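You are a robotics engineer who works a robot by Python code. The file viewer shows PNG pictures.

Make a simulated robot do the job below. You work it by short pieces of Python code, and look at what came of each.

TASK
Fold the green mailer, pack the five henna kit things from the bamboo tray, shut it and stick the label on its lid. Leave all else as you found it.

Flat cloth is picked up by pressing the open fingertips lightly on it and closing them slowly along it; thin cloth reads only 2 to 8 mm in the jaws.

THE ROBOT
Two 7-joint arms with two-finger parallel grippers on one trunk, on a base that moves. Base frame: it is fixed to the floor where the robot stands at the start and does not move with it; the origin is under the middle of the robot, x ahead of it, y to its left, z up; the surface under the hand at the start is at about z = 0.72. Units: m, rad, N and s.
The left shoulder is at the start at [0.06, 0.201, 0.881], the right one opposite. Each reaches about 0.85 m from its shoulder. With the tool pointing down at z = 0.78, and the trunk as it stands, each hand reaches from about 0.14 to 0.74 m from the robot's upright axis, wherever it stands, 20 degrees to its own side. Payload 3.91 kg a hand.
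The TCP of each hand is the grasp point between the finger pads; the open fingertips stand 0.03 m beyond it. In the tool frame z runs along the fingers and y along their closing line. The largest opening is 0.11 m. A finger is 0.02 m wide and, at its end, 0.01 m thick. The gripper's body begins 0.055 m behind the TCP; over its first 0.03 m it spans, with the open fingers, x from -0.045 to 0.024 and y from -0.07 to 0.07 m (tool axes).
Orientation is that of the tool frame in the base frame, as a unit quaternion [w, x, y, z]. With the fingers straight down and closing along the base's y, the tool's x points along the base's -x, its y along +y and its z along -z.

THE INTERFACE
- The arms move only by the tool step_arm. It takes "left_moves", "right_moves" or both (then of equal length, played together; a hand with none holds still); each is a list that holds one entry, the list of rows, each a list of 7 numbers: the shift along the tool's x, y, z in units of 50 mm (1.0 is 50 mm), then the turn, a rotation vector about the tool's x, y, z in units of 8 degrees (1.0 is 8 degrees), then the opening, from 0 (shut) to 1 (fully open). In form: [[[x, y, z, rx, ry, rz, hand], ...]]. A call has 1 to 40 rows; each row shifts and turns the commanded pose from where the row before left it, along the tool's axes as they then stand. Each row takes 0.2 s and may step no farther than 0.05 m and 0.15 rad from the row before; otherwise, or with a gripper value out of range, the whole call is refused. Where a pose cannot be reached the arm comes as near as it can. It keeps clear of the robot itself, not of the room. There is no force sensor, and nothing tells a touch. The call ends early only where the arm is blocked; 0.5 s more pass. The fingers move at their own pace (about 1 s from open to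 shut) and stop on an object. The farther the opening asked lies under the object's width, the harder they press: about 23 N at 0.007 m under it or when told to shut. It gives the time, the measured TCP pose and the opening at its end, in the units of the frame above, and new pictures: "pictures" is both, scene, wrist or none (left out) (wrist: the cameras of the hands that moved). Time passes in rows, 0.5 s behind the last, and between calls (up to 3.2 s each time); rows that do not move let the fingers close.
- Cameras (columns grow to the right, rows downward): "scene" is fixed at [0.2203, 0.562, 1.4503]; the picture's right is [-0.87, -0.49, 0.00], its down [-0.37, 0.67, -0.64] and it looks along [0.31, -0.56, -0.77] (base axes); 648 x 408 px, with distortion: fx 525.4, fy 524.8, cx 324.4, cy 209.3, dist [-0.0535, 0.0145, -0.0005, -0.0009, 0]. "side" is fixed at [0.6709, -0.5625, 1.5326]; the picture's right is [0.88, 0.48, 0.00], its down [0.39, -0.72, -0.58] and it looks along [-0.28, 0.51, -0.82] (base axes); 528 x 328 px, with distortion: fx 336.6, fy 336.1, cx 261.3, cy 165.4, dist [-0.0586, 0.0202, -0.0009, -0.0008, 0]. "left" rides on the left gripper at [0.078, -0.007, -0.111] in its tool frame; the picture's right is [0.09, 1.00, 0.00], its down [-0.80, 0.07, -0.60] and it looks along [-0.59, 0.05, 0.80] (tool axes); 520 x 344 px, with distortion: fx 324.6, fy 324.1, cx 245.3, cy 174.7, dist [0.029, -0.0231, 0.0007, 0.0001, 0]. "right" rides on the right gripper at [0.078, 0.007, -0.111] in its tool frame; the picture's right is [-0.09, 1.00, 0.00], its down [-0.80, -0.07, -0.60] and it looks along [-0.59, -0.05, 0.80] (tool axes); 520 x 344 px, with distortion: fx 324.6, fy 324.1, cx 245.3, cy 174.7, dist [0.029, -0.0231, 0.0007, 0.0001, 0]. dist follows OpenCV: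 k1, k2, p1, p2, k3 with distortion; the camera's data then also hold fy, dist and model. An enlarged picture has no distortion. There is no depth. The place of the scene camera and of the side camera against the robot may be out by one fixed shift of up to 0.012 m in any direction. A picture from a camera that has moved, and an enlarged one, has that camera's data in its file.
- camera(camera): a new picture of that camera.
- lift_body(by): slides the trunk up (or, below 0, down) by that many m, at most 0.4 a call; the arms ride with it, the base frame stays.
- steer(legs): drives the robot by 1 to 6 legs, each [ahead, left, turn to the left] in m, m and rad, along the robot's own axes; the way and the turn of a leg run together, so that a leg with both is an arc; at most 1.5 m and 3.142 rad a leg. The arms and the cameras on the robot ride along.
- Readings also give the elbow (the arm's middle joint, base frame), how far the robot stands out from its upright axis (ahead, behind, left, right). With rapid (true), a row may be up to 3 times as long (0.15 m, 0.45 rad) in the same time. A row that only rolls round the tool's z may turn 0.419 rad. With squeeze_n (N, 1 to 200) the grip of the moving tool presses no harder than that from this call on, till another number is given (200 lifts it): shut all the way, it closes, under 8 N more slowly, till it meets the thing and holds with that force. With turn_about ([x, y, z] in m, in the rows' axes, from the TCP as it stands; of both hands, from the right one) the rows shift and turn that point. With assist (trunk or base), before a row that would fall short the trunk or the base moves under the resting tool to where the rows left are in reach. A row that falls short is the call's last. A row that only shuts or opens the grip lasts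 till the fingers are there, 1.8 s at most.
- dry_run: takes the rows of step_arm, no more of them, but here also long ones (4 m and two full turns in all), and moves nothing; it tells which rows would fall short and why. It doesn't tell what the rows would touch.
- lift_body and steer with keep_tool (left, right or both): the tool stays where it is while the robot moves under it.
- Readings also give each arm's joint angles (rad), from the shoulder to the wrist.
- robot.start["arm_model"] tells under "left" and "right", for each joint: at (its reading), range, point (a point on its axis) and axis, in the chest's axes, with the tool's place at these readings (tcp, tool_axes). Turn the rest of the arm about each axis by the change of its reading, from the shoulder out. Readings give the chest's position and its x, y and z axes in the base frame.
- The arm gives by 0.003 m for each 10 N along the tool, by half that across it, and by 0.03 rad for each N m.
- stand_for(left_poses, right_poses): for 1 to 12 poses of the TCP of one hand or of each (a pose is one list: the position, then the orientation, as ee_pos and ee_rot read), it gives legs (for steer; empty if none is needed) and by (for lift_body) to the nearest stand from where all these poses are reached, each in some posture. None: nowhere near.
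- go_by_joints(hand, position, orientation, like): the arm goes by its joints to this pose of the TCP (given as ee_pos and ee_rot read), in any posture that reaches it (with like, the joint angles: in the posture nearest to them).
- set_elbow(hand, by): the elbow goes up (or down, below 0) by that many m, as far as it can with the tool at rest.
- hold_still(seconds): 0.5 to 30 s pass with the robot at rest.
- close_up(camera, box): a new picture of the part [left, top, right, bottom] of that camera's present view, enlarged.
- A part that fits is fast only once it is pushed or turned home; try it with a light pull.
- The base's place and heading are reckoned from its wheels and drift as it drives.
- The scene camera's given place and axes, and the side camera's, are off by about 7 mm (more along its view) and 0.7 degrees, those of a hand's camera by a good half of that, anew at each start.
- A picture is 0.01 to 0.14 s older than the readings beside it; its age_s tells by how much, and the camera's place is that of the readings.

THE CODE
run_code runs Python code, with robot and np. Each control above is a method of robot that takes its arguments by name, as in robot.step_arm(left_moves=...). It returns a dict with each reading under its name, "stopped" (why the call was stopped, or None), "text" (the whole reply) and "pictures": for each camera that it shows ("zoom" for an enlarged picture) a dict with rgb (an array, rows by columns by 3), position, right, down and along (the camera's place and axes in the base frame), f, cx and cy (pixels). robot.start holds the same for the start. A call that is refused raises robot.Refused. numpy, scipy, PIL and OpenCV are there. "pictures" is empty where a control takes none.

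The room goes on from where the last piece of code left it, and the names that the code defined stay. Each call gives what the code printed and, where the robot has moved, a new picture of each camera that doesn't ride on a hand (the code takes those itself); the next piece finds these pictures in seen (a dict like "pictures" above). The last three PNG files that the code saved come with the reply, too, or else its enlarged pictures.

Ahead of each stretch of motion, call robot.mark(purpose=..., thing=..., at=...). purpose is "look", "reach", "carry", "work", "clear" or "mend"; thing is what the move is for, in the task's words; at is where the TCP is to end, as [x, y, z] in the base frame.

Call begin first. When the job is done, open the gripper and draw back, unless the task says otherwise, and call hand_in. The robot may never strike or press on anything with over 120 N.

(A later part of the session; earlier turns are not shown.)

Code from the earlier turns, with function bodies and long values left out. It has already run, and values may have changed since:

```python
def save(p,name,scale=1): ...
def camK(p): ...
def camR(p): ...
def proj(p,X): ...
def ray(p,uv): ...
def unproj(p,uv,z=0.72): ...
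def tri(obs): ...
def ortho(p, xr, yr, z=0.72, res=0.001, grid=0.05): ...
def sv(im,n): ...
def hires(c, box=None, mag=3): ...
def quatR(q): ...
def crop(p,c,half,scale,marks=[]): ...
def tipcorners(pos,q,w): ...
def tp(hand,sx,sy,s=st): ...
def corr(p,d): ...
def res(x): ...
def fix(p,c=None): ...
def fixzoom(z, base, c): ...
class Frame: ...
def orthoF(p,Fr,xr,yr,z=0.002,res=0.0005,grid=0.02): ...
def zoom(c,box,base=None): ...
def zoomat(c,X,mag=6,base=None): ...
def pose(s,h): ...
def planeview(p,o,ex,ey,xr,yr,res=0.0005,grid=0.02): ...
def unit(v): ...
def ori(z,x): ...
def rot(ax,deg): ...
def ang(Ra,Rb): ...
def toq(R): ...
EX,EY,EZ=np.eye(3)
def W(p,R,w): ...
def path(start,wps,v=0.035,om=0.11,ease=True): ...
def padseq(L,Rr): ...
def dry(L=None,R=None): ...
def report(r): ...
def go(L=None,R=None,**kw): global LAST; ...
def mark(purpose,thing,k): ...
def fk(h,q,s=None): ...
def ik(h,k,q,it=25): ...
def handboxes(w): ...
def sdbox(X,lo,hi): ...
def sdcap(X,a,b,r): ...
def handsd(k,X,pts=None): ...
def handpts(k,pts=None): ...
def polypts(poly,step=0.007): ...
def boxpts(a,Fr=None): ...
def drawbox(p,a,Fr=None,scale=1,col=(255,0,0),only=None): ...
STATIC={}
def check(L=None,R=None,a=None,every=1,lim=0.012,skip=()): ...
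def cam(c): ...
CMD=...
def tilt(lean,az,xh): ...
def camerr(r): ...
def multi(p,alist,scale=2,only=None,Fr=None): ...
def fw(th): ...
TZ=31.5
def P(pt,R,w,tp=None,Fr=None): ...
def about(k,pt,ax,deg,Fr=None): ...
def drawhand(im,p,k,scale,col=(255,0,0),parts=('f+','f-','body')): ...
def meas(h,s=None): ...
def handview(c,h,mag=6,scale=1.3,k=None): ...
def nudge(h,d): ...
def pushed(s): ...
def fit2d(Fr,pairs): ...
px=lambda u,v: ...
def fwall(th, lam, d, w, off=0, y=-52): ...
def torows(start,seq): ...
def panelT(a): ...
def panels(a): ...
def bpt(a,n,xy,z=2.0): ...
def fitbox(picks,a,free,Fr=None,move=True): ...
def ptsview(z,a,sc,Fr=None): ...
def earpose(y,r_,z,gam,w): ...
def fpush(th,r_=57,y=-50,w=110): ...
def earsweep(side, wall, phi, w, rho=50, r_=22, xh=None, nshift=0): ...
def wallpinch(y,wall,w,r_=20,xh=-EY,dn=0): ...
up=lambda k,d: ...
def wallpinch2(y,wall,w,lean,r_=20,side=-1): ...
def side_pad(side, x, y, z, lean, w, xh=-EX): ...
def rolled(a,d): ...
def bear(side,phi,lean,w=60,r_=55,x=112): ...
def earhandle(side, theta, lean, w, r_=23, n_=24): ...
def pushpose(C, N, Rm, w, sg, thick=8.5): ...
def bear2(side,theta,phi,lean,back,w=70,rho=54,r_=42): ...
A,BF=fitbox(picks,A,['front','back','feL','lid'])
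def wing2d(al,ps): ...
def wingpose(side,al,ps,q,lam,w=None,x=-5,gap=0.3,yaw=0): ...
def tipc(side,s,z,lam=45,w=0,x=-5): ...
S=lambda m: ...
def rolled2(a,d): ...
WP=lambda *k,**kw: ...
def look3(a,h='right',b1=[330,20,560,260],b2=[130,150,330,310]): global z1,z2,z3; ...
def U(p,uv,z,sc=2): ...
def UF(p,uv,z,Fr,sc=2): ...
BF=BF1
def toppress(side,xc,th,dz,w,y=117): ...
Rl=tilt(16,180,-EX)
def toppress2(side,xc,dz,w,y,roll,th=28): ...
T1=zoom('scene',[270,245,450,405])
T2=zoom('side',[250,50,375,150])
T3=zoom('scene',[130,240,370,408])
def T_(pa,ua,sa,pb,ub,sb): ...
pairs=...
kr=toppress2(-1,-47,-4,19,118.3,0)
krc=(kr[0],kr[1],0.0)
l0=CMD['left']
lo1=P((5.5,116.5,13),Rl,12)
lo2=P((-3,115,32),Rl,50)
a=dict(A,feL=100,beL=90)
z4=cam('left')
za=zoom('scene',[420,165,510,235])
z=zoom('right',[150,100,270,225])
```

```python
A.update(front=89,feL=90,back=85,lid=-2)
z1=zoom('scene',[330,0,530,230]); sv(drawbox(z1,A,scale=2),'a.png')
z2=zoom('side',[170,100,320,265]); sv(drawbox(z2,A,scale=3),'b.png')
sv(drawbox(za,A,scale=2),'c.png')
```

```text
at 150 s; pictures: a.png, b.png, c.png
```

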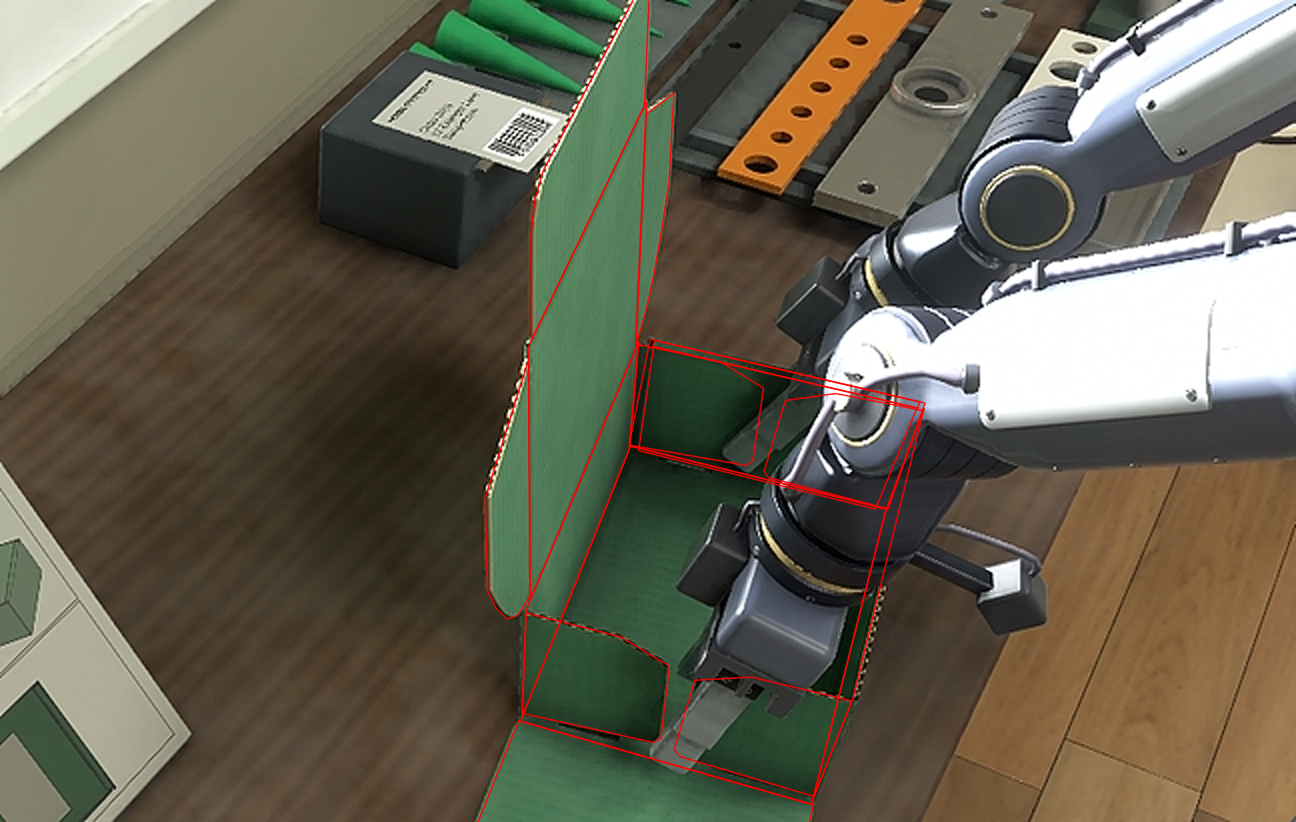

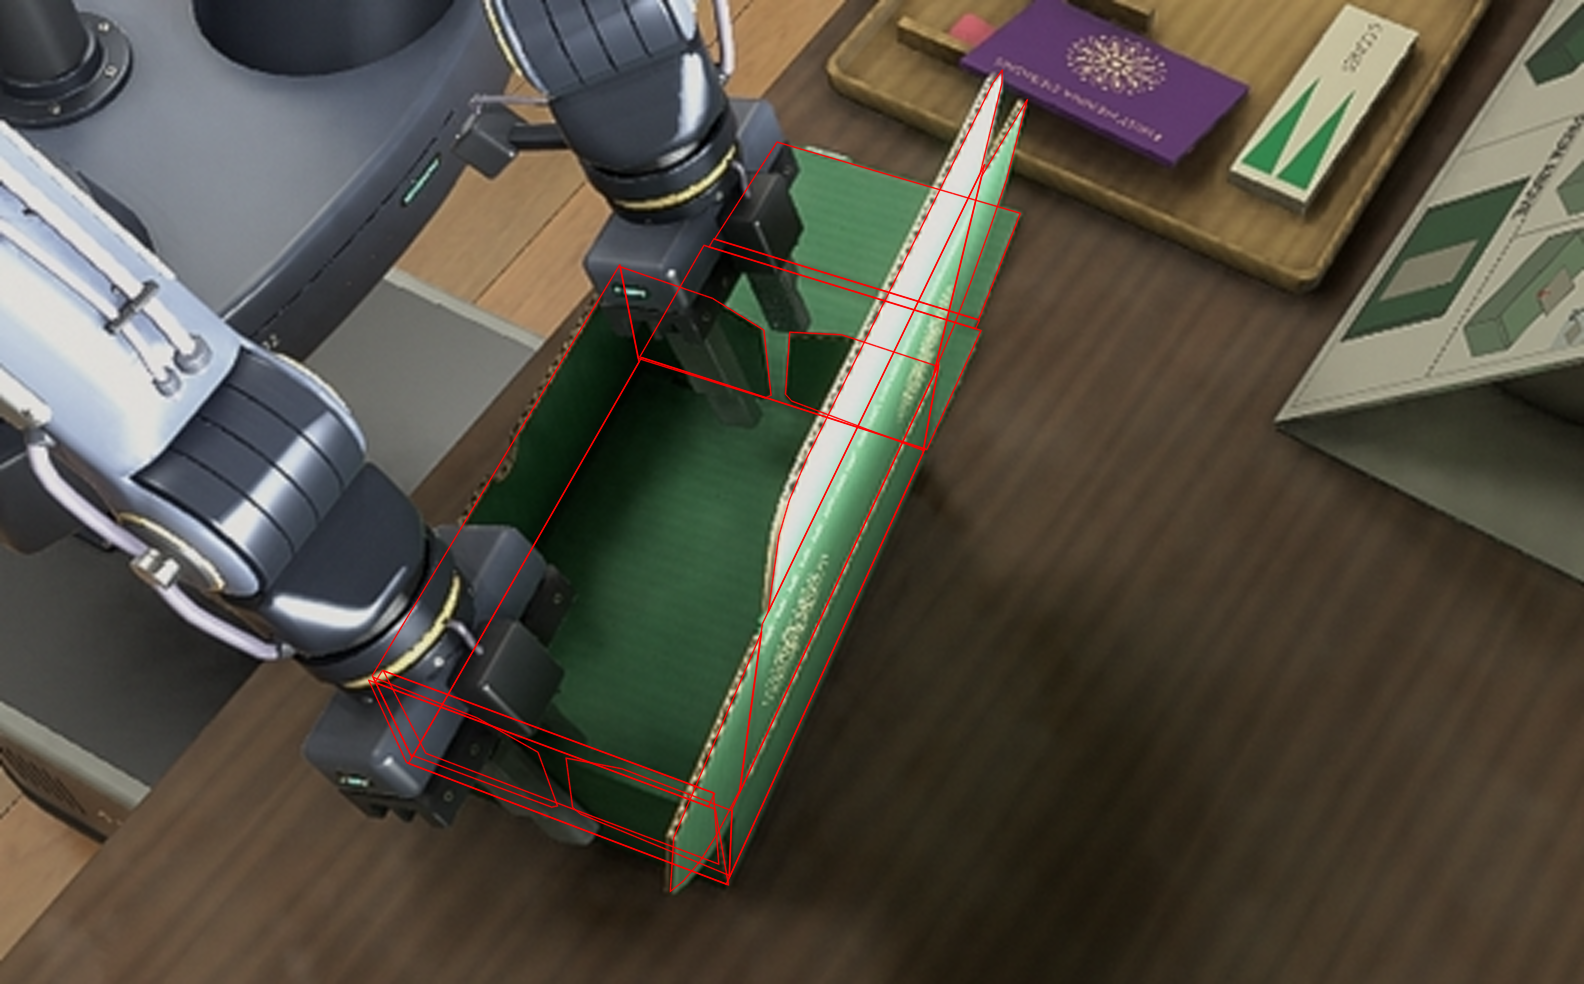

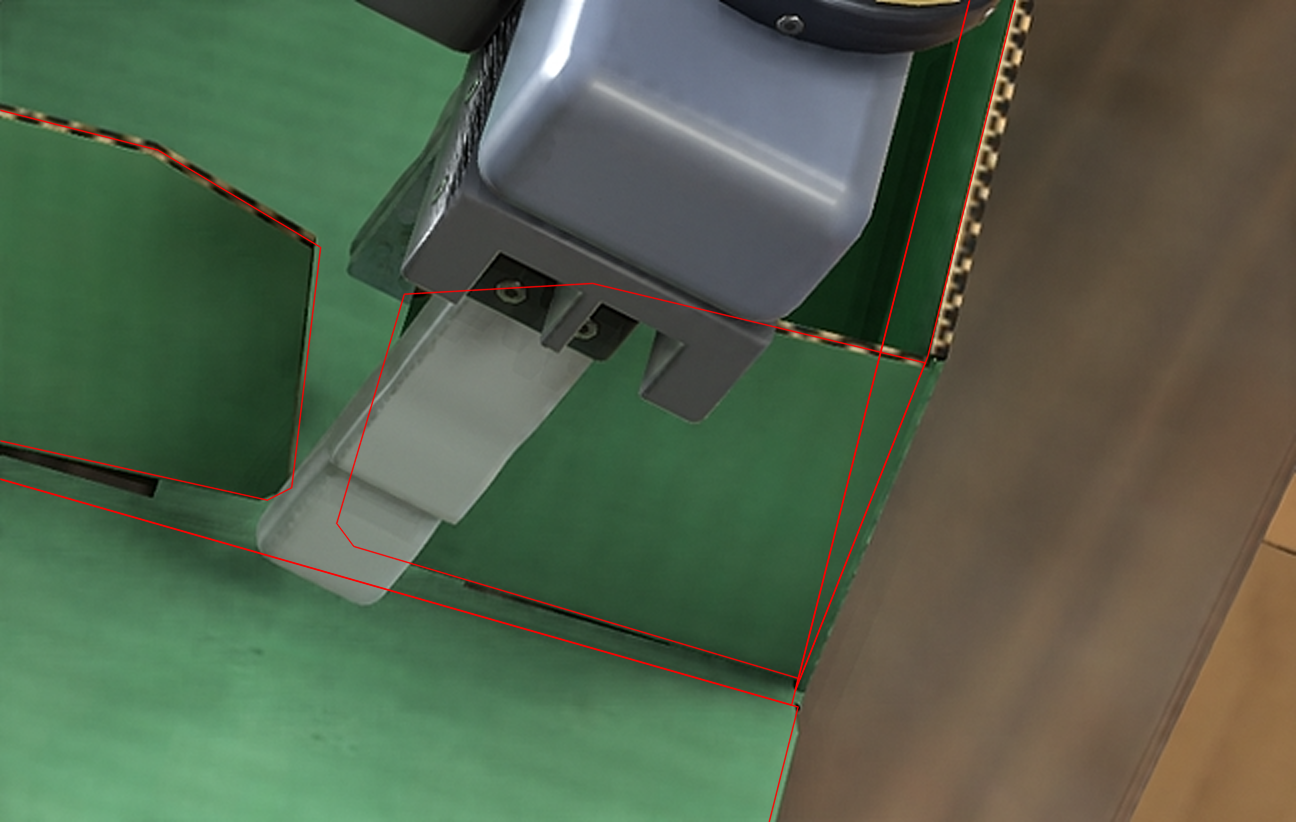

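```python
import dis
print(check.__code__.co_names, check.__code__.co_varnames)
print(STATIC if 'STATIC' in globals() else None)
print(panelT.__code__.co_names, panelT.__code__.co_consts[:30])
for kf in [(14,13,52,45,0),(26,25,50,46,20),(38,40,50,48,60),(47,56,50,52,78),(80,7,46,53,72),(90,10,49,54,72),(90,30,50,54,72),(90,50,50,53,72),(90,68,50,45.5,72),(90,90,50,33,None),(90,110,49,17,None),(90,128,49,4,None)]:
    print(kf,wingpose(1,*kf)[1])
```

```text
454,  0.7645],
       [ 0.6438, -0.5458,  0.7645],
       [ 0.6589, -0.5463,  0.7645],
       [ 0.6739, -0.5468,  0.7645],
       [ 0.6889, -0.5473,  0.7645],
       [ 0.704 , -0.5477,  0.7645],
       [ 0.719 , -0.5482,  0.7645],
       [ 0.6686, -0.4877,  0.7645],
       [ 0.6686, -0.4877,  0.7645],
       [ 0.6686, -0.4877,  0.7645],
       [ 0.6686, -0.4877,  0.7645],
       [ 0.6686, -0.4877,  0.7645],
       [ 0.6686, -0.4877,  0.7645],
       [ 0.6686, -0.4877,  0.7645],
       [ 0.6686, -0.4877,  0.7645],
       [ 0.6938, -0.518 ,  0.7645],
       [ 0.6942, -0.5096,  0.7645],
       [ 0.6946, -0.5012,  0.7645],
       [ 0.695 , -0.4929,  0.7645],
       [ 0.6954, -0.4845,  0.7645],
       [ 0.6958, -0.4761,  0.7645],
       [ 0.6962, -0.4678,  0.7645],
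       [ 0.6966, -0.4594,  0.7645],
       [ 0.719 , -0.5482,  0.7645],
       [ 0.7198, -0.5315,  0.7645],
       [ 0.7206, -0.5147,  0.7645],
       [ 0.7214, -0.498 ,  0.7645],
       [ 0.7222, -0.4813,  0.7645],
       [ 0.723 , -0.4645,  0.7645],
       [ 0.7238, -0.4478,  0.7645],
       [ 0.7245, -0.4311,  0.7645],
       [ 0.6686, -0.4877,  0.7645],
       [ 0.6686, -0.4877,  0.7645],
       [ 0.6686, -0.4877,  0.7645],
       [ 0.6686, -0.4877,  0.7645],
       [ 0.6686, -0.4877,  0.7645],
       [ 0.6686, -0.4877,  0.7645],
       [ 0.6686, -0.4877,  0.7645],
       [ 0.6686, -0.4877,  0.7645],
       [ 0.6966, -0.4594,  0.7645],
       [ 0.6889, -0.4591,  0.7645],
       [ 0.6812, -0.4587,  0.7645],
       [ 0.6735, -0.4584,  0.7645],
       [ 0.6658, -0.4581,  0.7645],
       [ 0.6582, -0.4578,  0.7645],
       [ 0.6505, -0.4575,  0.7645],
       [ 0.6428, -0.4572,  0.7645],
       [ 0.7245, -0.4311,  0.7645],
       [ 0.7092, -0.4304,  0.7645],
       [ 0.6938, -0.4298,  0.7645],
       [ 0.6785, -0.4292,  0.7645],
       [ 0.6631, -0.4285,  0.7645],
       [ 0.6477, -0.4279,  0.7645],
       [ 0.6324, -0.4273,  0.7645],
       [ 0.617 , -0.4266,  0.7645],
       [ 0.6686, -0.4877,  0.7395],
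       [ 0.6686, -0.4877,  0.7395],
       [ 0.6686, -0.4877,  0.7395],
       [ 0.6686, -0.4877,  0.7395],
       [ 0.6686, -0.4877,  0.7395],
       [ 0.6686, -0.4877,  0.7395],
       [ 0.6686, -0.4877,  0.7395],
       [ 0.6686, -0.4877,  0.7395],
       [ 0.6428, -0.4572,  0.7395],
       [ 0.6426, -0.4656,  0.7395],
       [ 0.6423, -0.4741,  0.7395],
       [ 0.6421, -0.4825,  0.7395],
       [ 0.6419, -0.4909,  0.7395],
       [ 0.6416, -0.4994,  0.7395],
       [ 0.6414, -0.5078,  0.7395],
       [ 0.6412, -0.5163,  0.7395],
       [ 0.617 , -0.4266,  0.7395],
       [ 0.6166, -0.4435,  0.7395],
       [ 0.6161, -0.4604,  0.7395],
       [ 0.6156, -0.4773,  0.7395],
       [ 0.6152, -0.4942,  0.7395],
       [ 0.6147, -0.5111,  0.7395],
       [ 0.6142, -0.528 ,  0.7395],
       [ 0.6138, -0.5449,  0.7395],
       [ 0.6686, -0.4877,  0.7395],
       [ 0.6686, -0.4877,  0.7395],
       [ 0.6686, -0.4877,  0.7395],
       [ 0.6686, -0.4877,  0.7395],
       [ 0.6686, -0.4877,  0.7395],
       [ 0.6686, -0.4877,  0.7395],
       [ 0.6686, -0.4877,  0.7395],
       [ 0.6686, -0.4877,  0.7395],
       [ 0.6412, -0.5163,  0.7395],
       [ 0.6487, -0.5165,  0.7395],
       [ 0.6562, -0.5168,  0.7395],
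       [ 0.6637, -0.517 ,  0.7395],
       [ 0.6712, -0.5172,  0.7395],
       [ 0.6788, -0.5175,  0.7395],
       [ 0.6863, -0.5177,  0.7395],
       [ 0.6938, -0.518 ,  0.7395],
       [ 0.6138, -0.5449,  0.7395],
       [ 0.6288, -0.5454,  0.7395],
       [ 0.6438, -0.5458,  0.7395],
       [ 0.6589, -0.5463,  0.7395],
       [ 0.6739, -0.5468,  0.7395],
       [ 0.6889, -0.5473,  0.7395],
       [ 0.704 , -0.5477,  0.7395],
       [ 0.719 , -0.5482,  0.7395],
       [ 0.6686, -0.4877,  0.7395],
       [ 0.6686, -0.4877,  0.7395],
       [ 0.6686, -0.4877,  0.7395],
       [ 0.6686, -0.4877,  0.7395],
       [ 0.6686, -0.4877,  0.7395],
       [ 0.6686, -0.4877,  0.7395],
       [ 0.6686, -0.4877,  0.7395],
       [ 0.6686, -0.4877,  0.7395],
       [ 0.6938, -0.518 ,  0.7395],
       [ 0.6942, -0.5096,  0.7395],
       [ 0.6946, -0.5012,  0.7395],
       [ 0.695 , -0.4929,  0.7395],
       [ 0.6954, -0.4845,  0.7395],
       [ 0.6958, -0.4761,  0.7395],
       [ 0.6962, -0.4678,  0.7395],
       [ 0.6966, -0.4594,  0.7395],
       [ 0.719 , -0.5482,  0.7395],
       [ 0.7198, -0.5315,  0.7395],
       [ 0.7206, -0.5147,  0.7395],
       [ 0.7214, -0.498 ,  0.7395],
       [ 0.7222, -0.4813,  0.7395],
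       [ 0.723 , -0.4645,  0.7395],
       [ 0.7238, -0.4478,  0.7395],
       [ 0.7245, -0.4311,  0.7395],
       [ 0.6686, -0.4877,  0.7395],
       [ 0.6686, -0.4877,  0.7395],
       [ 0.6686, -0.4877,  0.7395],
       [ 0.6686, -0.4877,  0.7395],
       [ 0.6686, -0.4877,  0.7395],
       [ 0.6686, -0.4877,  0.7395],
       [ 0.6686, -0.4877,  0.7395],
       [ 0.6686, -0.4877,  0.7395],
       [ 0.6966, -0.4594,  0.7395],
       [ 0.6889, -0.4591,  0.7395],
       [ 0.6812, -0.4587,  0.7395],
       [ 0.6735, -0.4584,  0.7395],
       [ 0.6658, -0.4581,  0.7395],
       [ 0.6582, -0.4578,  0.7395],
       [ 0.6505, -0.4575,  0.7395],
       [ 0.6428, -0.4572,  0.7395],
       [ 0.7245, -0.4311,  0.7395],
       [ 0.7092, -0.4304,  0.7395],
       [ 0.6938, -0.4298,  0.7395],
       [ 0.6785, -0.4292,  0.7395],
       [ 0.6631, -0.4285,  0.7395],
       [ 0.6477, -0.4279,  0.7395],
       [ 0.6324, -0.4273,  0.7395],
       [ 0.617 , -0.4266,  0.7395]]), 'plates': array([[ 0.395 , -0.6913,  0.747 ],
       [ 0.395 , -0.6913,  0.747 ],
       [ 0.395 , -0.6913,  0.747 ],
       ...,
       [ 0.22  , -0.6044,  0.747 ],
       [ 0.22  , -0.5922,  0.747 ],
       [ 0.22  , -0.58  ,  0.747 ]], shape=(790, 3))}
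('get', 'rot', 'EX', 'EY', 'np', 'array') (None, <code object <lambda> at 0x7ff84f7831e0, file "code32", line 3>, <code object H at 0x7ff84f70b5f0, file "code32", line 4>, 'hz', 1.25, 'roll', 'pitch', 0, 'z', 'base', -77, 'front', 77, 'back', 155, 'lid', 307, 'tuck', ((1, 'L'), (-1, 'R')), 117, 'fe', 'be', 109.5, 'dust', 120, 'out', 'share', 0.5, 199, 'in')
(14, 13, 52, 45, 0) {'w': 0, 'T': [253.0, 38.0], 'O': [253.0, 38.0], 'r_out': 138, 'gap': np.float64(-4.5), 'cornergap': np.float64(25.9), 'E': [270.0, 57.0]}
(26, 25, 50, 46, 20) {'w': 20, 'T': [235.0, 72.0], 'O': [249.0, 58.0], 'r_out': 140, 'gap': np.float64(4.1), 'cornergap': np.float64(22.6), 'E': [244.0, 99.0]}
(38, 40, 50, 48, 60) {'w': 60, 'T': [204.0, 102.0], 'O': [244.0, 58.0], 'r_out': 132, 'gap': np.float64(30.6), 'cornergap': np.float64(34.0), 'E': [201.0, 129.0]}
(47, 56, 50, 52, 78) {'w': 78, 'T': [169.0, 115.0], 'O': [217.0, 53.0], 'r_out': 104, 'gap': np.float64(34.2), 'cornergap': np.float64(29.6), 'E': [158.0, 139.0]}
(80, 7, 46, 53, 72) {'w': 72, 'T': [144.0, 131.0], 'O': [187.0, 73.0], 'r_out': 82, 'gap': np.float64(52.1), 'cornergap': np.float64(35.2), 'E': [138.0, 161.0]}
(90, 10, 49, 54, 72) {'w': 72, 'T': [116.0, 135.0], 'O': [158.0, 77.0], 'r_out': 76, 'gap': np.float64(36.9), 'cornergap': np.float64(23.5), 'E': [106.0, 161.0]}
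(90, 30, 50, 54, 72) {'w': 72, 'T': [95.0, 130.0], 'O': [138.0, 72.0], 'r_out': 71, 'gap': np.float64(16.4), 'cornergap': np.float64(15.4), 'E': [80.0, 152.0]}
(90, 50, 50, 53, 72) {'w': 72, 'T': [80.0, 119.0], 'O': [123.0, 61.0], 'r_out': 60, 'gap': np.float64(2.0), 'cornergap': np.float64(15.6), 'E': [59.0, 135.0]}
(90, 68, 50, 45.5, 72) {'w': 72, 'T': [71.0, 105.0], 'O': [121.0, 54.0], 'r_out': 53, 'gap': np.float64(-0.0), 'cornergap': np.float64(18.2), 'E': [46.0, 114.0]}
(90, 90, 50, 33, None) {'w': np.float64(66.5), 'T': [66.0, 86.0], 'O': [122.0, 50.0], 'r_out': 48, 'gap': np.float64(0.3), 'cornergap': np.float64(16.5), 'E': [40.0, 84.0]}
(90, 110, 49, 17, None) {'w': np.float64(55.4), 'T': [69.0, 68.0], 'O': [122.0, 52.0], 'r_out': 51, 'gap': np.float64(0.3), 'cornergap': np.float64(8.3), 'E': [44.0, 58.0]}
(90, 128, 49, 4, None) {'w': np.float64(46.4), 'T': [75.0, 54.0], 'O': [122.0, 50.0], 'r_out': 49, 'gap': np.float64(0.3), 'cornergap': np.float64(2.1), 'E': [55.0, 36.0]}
at 150 s; pictures: none, as the robot has not moved
```

```python
import io,contextlib
def chk(L,R,a,lim=0.012,skip=(),drop=()):
    f=io.StringIO()
    with contextlib.redirect_stdout(f): check(L,R,a,1,lim,skip)
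    t=f.getvalue().split('near:')
    items=[s.strip() for s in t[1].split(',')] if len(t)>1 else []
    return [s for s in items if s and not any(d in s for d in drop)]
l0=CMD['left']; r0=CMD['right']
wl=[P((-4,121,84),tilt(12,160,-EX),50),P((-5,215,112),tilt(26,100,-EX),20),tipc(1,306,88,45,0),tipc(1,300,46,45,0),tipc(1,262,33,45,0)]
L1=path(l0,wl,v=0.04); n=len(L1)
tips=np.array([BF.l(k[0]+k[1]@[0,0,TZ/1000])*1000 for k in L1]); print(np.round(tips).tolist())
rollR=lambda d: up(about(r0,(0,-123,0),EX,d),min(d,3)*0.3)
i0=int(np.argmax(tips[:,1]>200)); i1=int(np.argmin(np.abs(tips[:,2]-50)+1000*(tips[:,1]<280)))
ds=np.interp(np.arange(n),[i0,i1],[0,1]); ds=10*(3*ds**2-2*ds**3); print(np.round(ds,1))
R1=[rollR(d) for d in ds]
for i in range(n):
    a=dict(A,roll=ds[i],z=123*np.sin(np.radians(ds[i])))
    print(i,chk([L1[i]],[R1[i]],a,0.02,drop=('right/',)))
dry(L1,R1)
```

```text
[[-4.0, 118.0, 71.0], [-4.0, 127.0, 91.0], [-4.0, 148.0, 100.0], [-4.0, 177.0, 107.0], [-5.0, 206.0, 111.0], [-5.0, 235.0, 112.0], [-5.0, 270.0, 107.0], [-5.0, 298.0, 98.0], [-5.0, 306.0, 81.0], [-5.0, 299.0, 44.0], [-5.0, 262.0, 33.0]]
[ 0.   0.   0.   0.   0.   1.   3.5  6.5  9.  10.  10. ]
0 []
1 []
2 []
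3 []
4 []
5 []
6 []
7 []
8 []
9 []
10 ['left/F-/inL 1.9@0', 'left/f-/inL 16.0@0', 'left/F+/inL 16.9@0']
dry 11 rows: every row is in reach
at 150 s; pictures: scene, side
```

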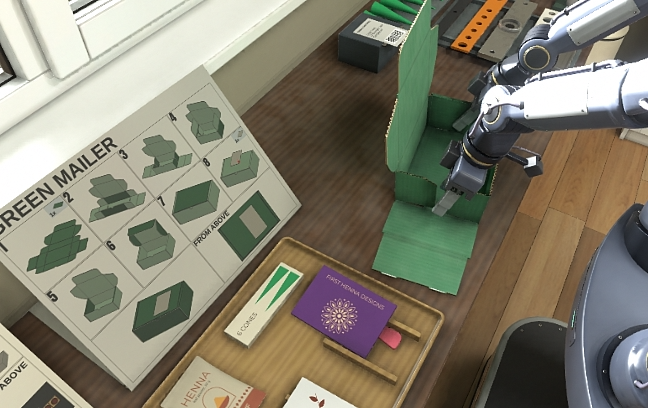

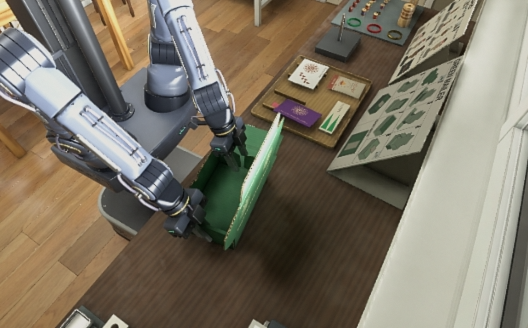

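```python
wl=[P((-4,121,84),tilt(12,160,-EX),50),P((-5,215,110),tilt(26,100,-EX),20),tipc(1,304,84,45,0),tipc(1,302,46,45,0)]
L1=path(l0,wl,v=0.032); n=len(L1)
tips=np.array([BF.l(k[0]+k[1]@[0,0,TZ/1000])*1000 for k in L1]); print(np.round(tips).tolist())
i0=int(np.argmax(tips[:,1]>170))
ds=np.interp(np.arange(n),[i0,n-1],[0,1]); ds=10.5*(3*ds**2-2*ds**3); print(np.round(ds,1))
R1=[rollR(d) for d in ds]
for i in range(n):
    a=dict(A,roll=ds[i],z=123*np.sin(np.radians(ds[i]))); c_=chk([L1[i]],[R1[i]],a,0.018,drop=('right/',))
    if c_: print(i,c_)
mark('reach','left side wall of the green mailer',L1[-1])
go(L1,R1)
a=dict(A,roll=10.5,z=123*np.sin(np.radians(10.5)))
z4=cam('left'); sv(drawbox(z4,a,scale=2),'a.png')
z1=zoom('scene',[320,130,540,330]); sv(drawbox(z1,a,scale=2),'b.png')
z2=zoom('side',[170,80,340,250]); sv(drawbox(z2,a,scale=2.5),'c.png')
```

```text
[[-3.0, 117.0, 63.0], [-4.0, 123.0, 87.0], [-4.0, 142.0, 97.0], [-4.0, 171.0, 104.0], [-5.0, 203.0, 109.0], [-5.0, 232.0, 110.0], [-5.0, 267.0, 105.0], [-5.0, 295.0, 95.0], [-5.0, 304.0, 78.0], [-5.0, 302.0, 46.0]]
[ 0.   0.   0.   0.   0.8  2.7  5.2  7.8  9.7 10.5]
left tip(box mm) [ -5.8 305.   48.1] err mm [-0.9  2.   0.9] err deg [-0.2 -0.4 -0. ] w 0.1 q [ 0.18  0.42 -0.18  1.9   0.64  0.98 -0.64]
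right tip(box mm) [  14.6 -121.1   23.6] err mm [ 1.2  1.5 -0.8] err deg [-0.2  0.1  0.2] w 9.0 q [ 0.13  0.38 -0.07  1.98  0.07  0.31 -0.42]
t 152.0 stopped None chest z 0.8795
at 152 s; pictures: scene, side, a.png, b.png, c.png
```

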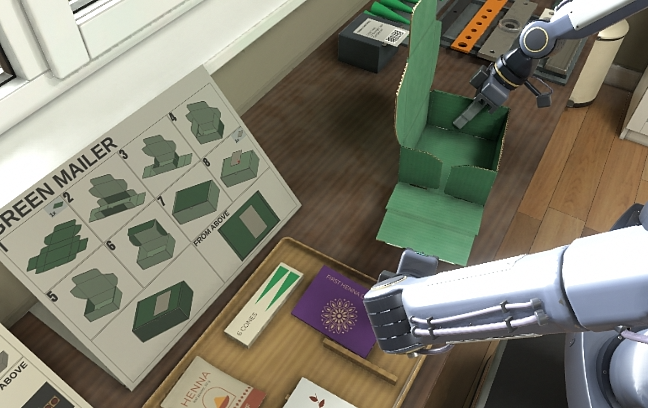

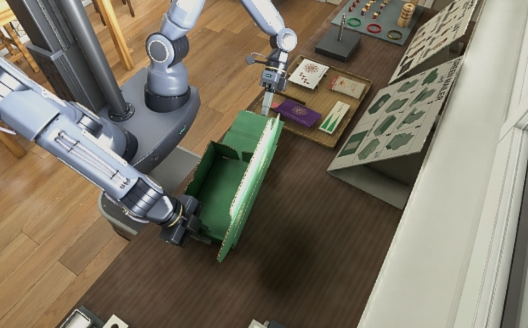

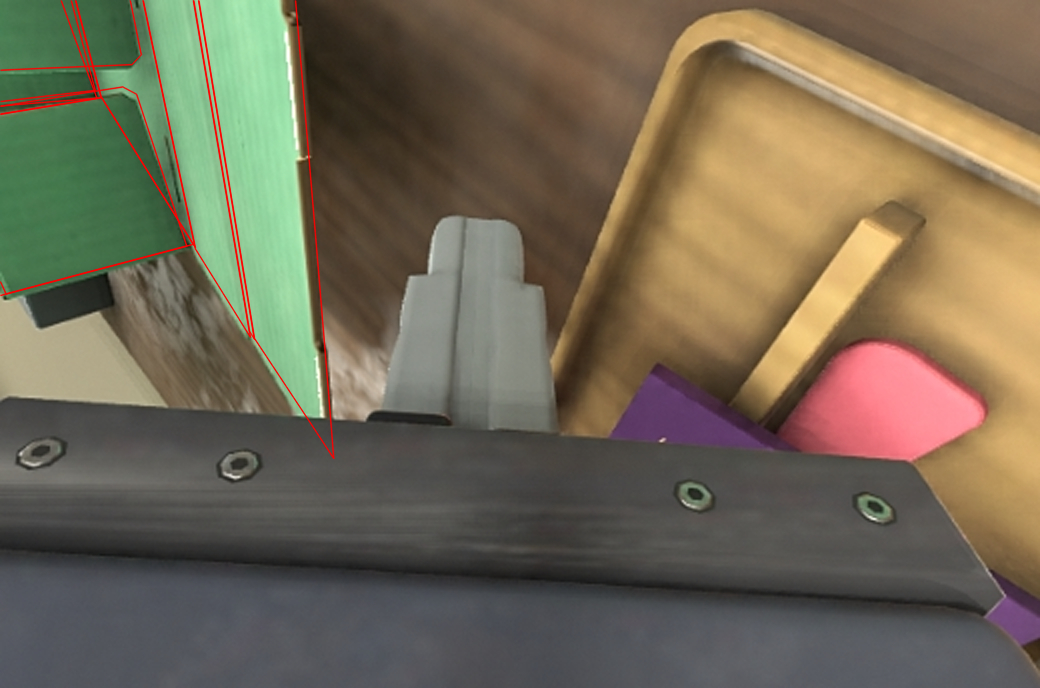

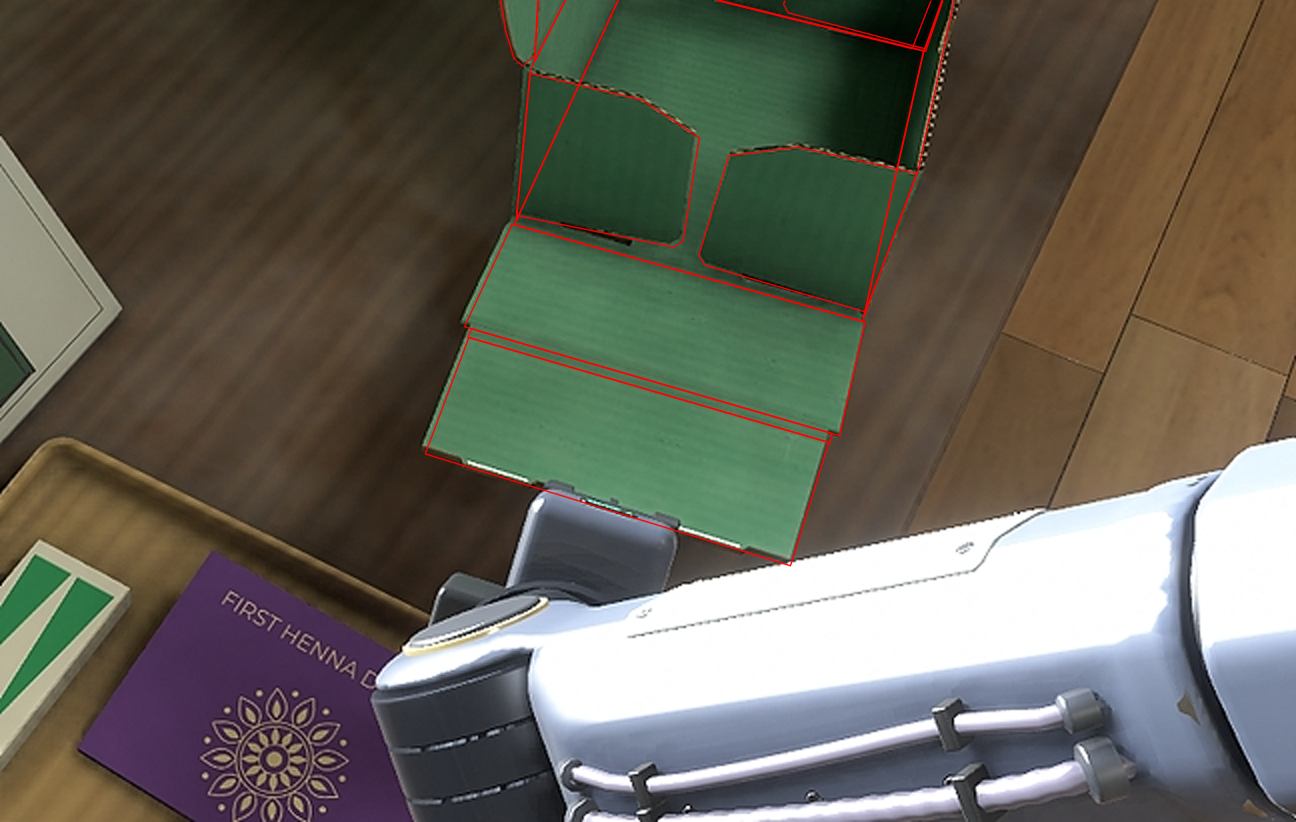

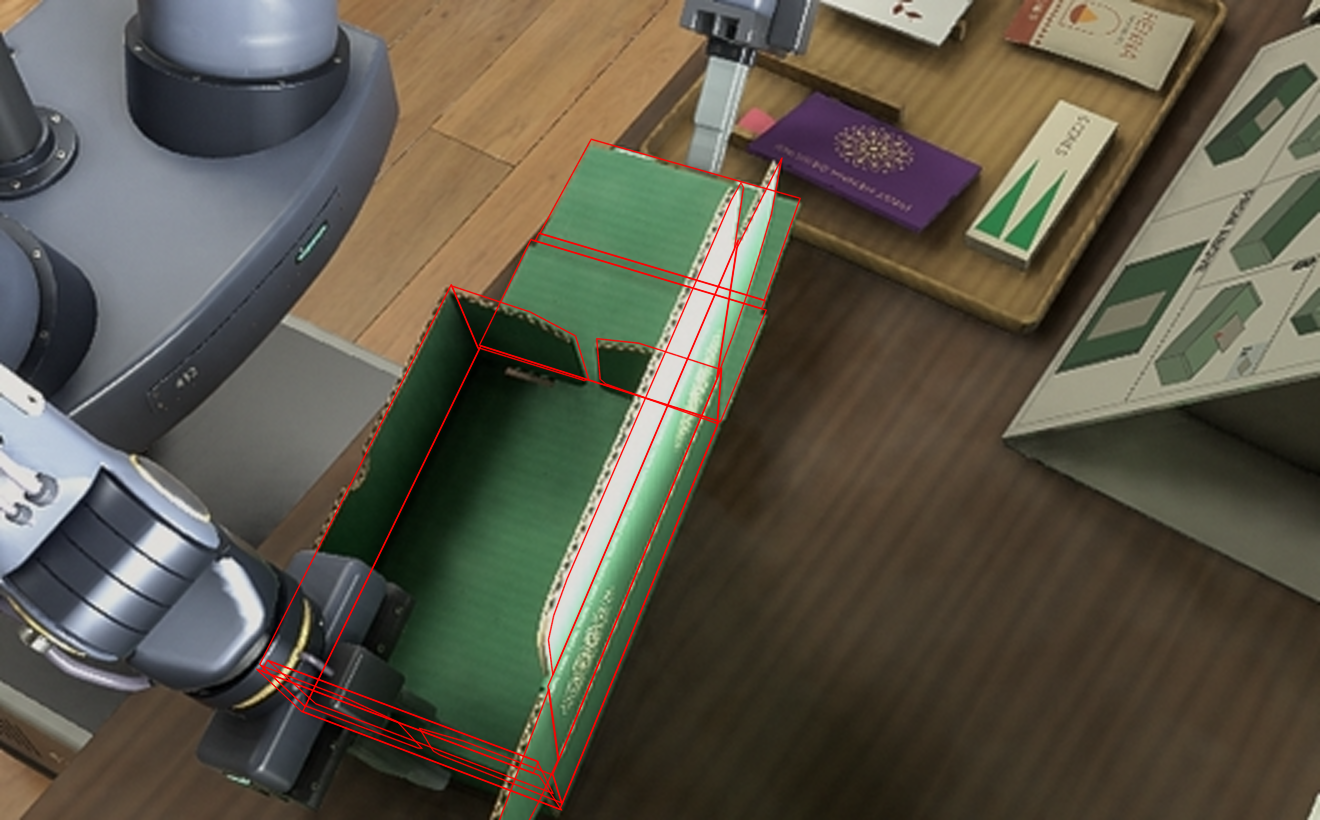

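```python
ZL1=z4
WL=lambda *k,**kw: wingpose(1,*k,**kw)[0]
wl=[tipc(1,261,36,45,0),WL(26,25,50,46,20),WL(38,40,50,48,60),WL(47,56,50,52,78),WL(80,7,46,53,72),WL(90,10,49,54,72),WL(90,30,50,54,72)]
L2=path(CMD['left'],wl,v=0.018); n=len(L2)
tips=np.array([BF.l(k[0]+k[1]@[0,0,TZ/1000])*1000 for k in L2]); print(n,np.round(tips).tolist())
ds=np.interp(np.arange(n),[1,8],[1,0]); ds=10.5*(3*ds**2-2*ds**3); print(np.round(ds,1))
R2=[up(rollR(d),-1.0*(1-min(d,3)/3)) for d in ds]
dry(L2,R2)
mark('work','left side wall of the green mailer',L2[-1])
go(L2,R2)
a=dict(A,outL=90,inL=30)
z4=cam('left'); sv(drawbox(z4,a,scale=2),'a.png')
z1=zoom('scene',[320,80,540,280]); sv(drawbox(z1,a,scale=2),'b.png')
z2=zoom('side',[170,80,340,250]); sv(drawbox(z2,a,scale=2.5),'c.png')
```

```text
12 [[-5.0, 287.0, 41.0], [-5.0, 267.0, 37.0], [-5.0, 255.0, 41.0], [-5.0, 246.0, 59.0], [-5.0, 234.0, 74.0], [-5.0, 218.0, 81.0], [-5.0, 199.0, 83.0], [-5.0, 183.0, 89.0], [-5.0, 168.0, 101.0], [-5.0, 151.0, 105.0], [-5.0, 133.0, 106.0], [-5.0, 116.0, 101.0]]
[10.5 10.5  9.9  8.4  6.4  4.1  2.1  0.6  0.   0.   0.   0. ]
dry 12 rows: every row is in reach
left tip(box mm) [ -4.8 119.4 103.3] err mm [0.1 1.9 1. ] err deg [-0.3 -0.1  0.1] w 71.9 q [-0.09  0.49  0.04  1.91  0.87  0.74 -0.43]
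right tip(box mm) [  13.6 -117.9   22. ] err mm [0.3 0.2 0.1] err deg [0.5 0.4 0.2] w 9.0 q [-0.27  0.41 -0.42  2.02 -0.17  0.23 -0.14]
t 154.9 stopped None chest z 0.8795
at 155 s; pictures: scene, side, a.png, b.png, c.png
```

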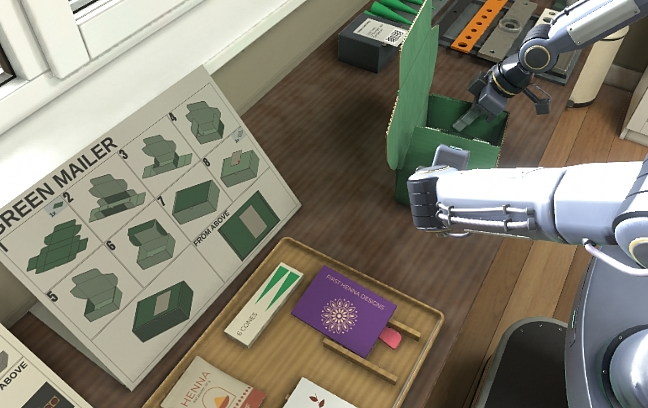

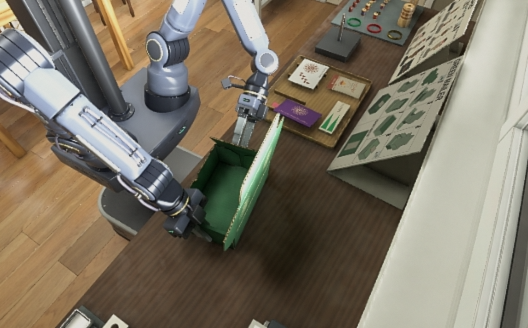

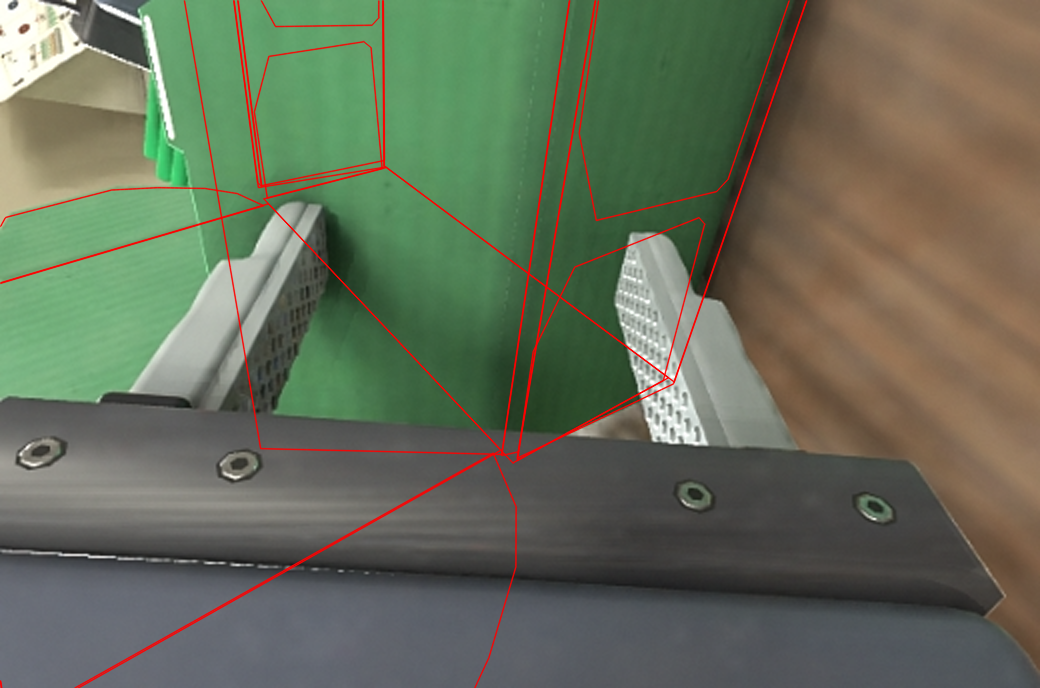

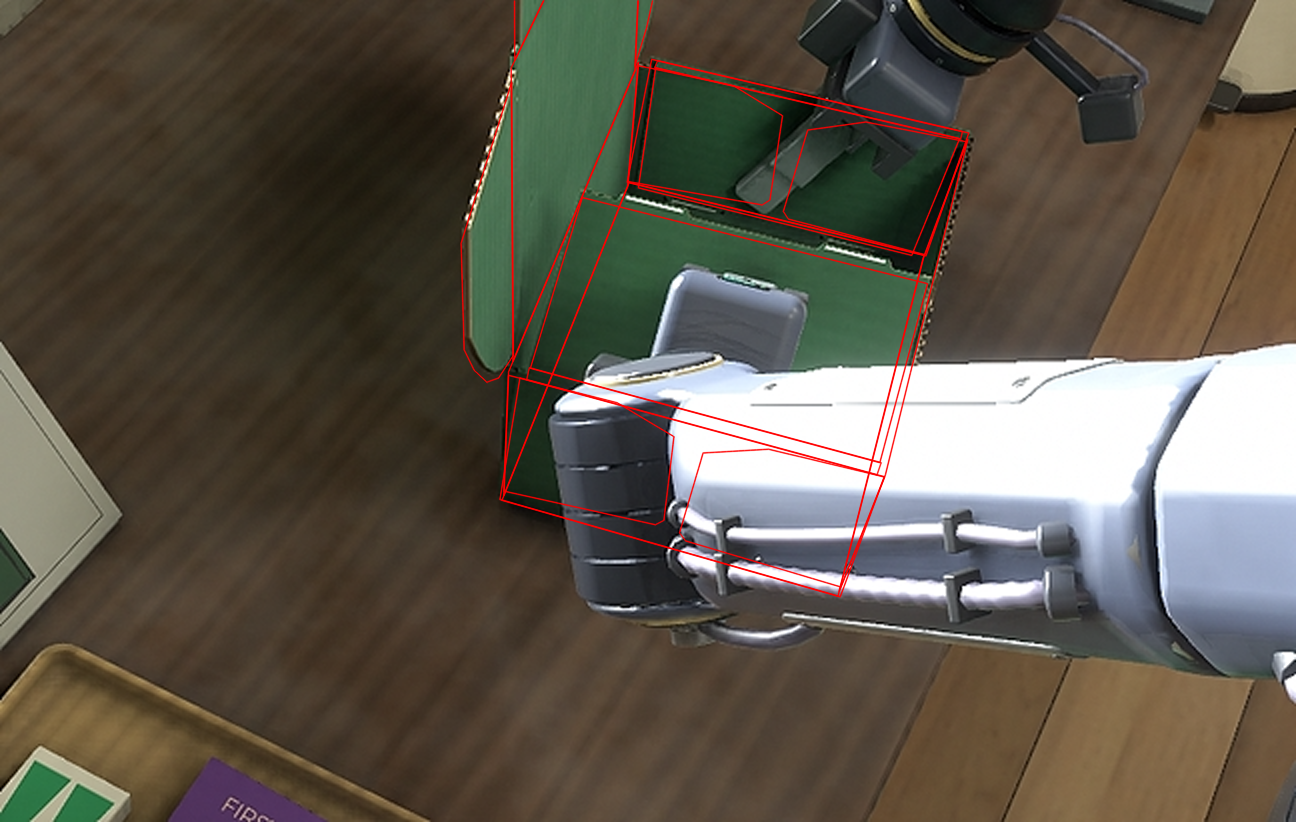

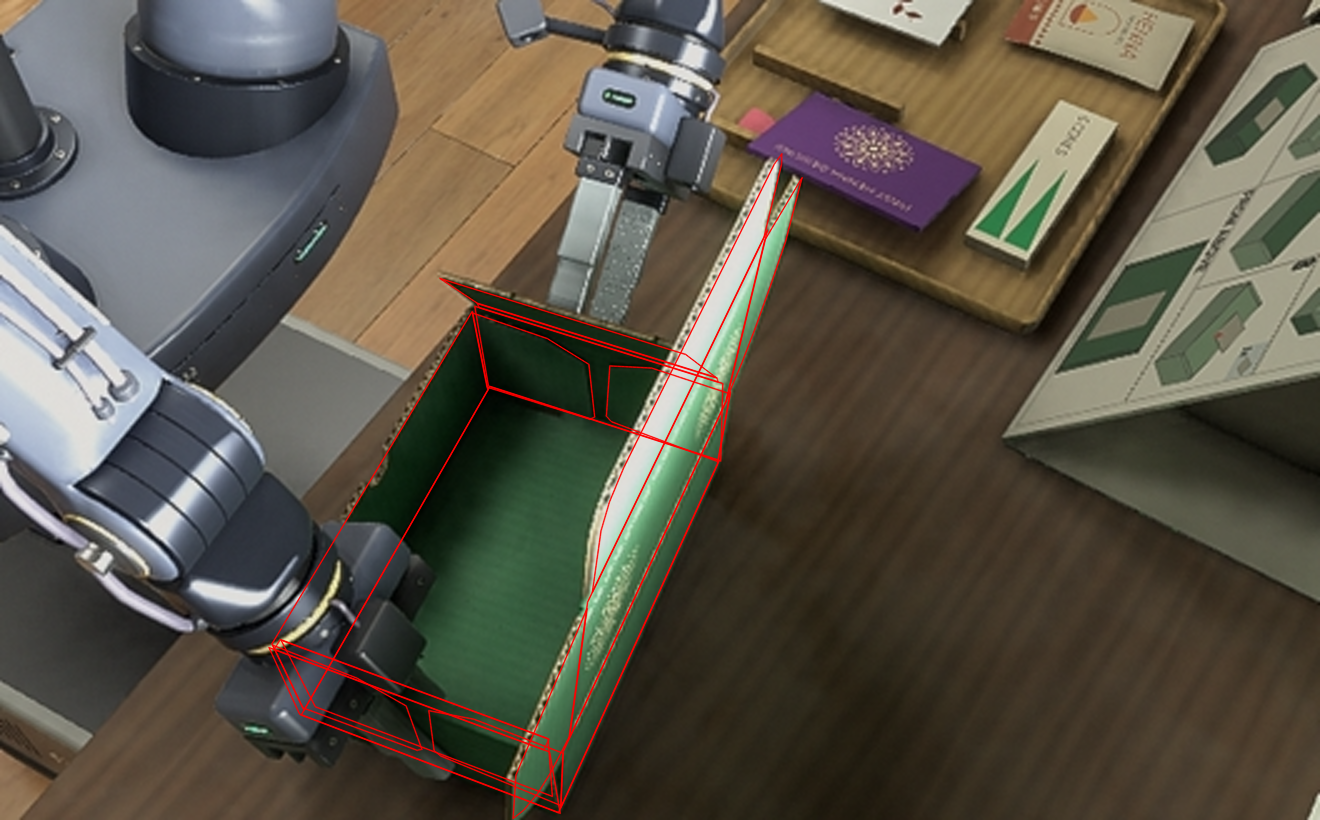

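```python
def leanpose(side,ps,z,th,x,so=122.0,extra=0):
    t=np.radians((180-ps)/2+10); sh,zh=120-6.6*np.cos(t),79.25+6.6*np.sin(t); b=np.radians(180-ps)
    zc=z-8*np.sin(np.radians(th)); si=sh-(zh-zc)*np.tan(b)-1.25/np.cos(b)+extra
    return P((x,side*(si+so)/2,z),tilt(th,180,-EX),so-si)
wl=[WL(90,50,50,53,72),WL(90,68,50,45.5,72),WL(90,90,50,33,None),WL(90,110,49,17,None),WL(90,128,49,4,None,gap=0.8)]
L3=path(CMD['left'],wl,v=0.018)
ks=[leanpose(1,140,46,3,-4),leanpose(1,150,40,7,-2),leanpose(1,159,34,12,1),leanpose(1,167,29,18,5),leanpose(1,173,25,23,9,so=123),leanpose(1,176,23,28,13,so=124.5)]
print([round(k[2]*1000,1) for k in ks],[np.round(BF.l(k[0]+k[1]@[0,0,TZ/1000])*1000,1).tolist() for k in ks])
L3=L3+ks
ws=[k[2] for k in L3]; ws=ws[1:]+[ws[-1]]
L3=[(k[0],k[1],(k[2]+w_)/2) for k,w_ in zip(L3,ws)]
print(len(L3),[round(k[2]*1000) for k in L3])
for i in (-7,-5,-3,-1): print(chk([L3[i]],None,dict(A,outL=90,inL=[128,150,167,176][(i+7)//2]),0.015,drop=('right/f','right/F','right/body/','left/f','left/F')))
dry(L3,None)
mark('work','left side wall of the green mailer',L3[-1])
go(L3+[L3[-1]],None)
a=dict(A,outL=90,inL=176)
z4=cam('left'); sv(drawbox(z4,a,scale=2),'a.png')
z=zoom('left',[190,90,320,225]); save(z,'b.png',2)
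z2=zoom('side',[195,125,265,175]); save(z2,'c.png',2.5)
```

```text
[np.float64(40.4), np.float64(34.3), np.float64(28.4), np.float64(22.2), np.float64(17.9), np.float64(16.5)] [[-4.0, 101.8, 46.0], [-2.0, 104.9, 40.0], [1.0, 107.8, 34.0], [5.0, 110.9, 29.0], [9.0, 114.0, 25.0], [13.0, 116.2, 23.0]]
15 [72, 71, 69, 65, 61, 57, 53, 49, 44, 37, 31, 25, 20, 17, 17]
[]
[]
[]
['left/body/outL 7.9@0', 'left/body/spL 8.0@0', 'left/body/inL 8.1@0', 'left/body/feL 12.6@0']
dry 15 rows: every row is in reach
left tip(box mm) [  7.7 109.5  36.7] err mm [-4.7 -5.9 12.3] err deg [-1.3 -0.2 -0.9] w 21.8 q [-1.24  0.85 -0.78  1.89 -0.1   0.41  0.84]
right tip(box mm) [  15.5 -119.    22.7] err mm [ 2.2 -0.6  0.7] err deg [ 0.1  0.2 -0.6] w 9.0 q [-0.3   0.42 -0.46  2.02 -0.18  0.23 -0.11]
t 158.3 stopped None chest z 0.8799
at 158 s; pictures: scene, side, a.png, b.png, c.png
```

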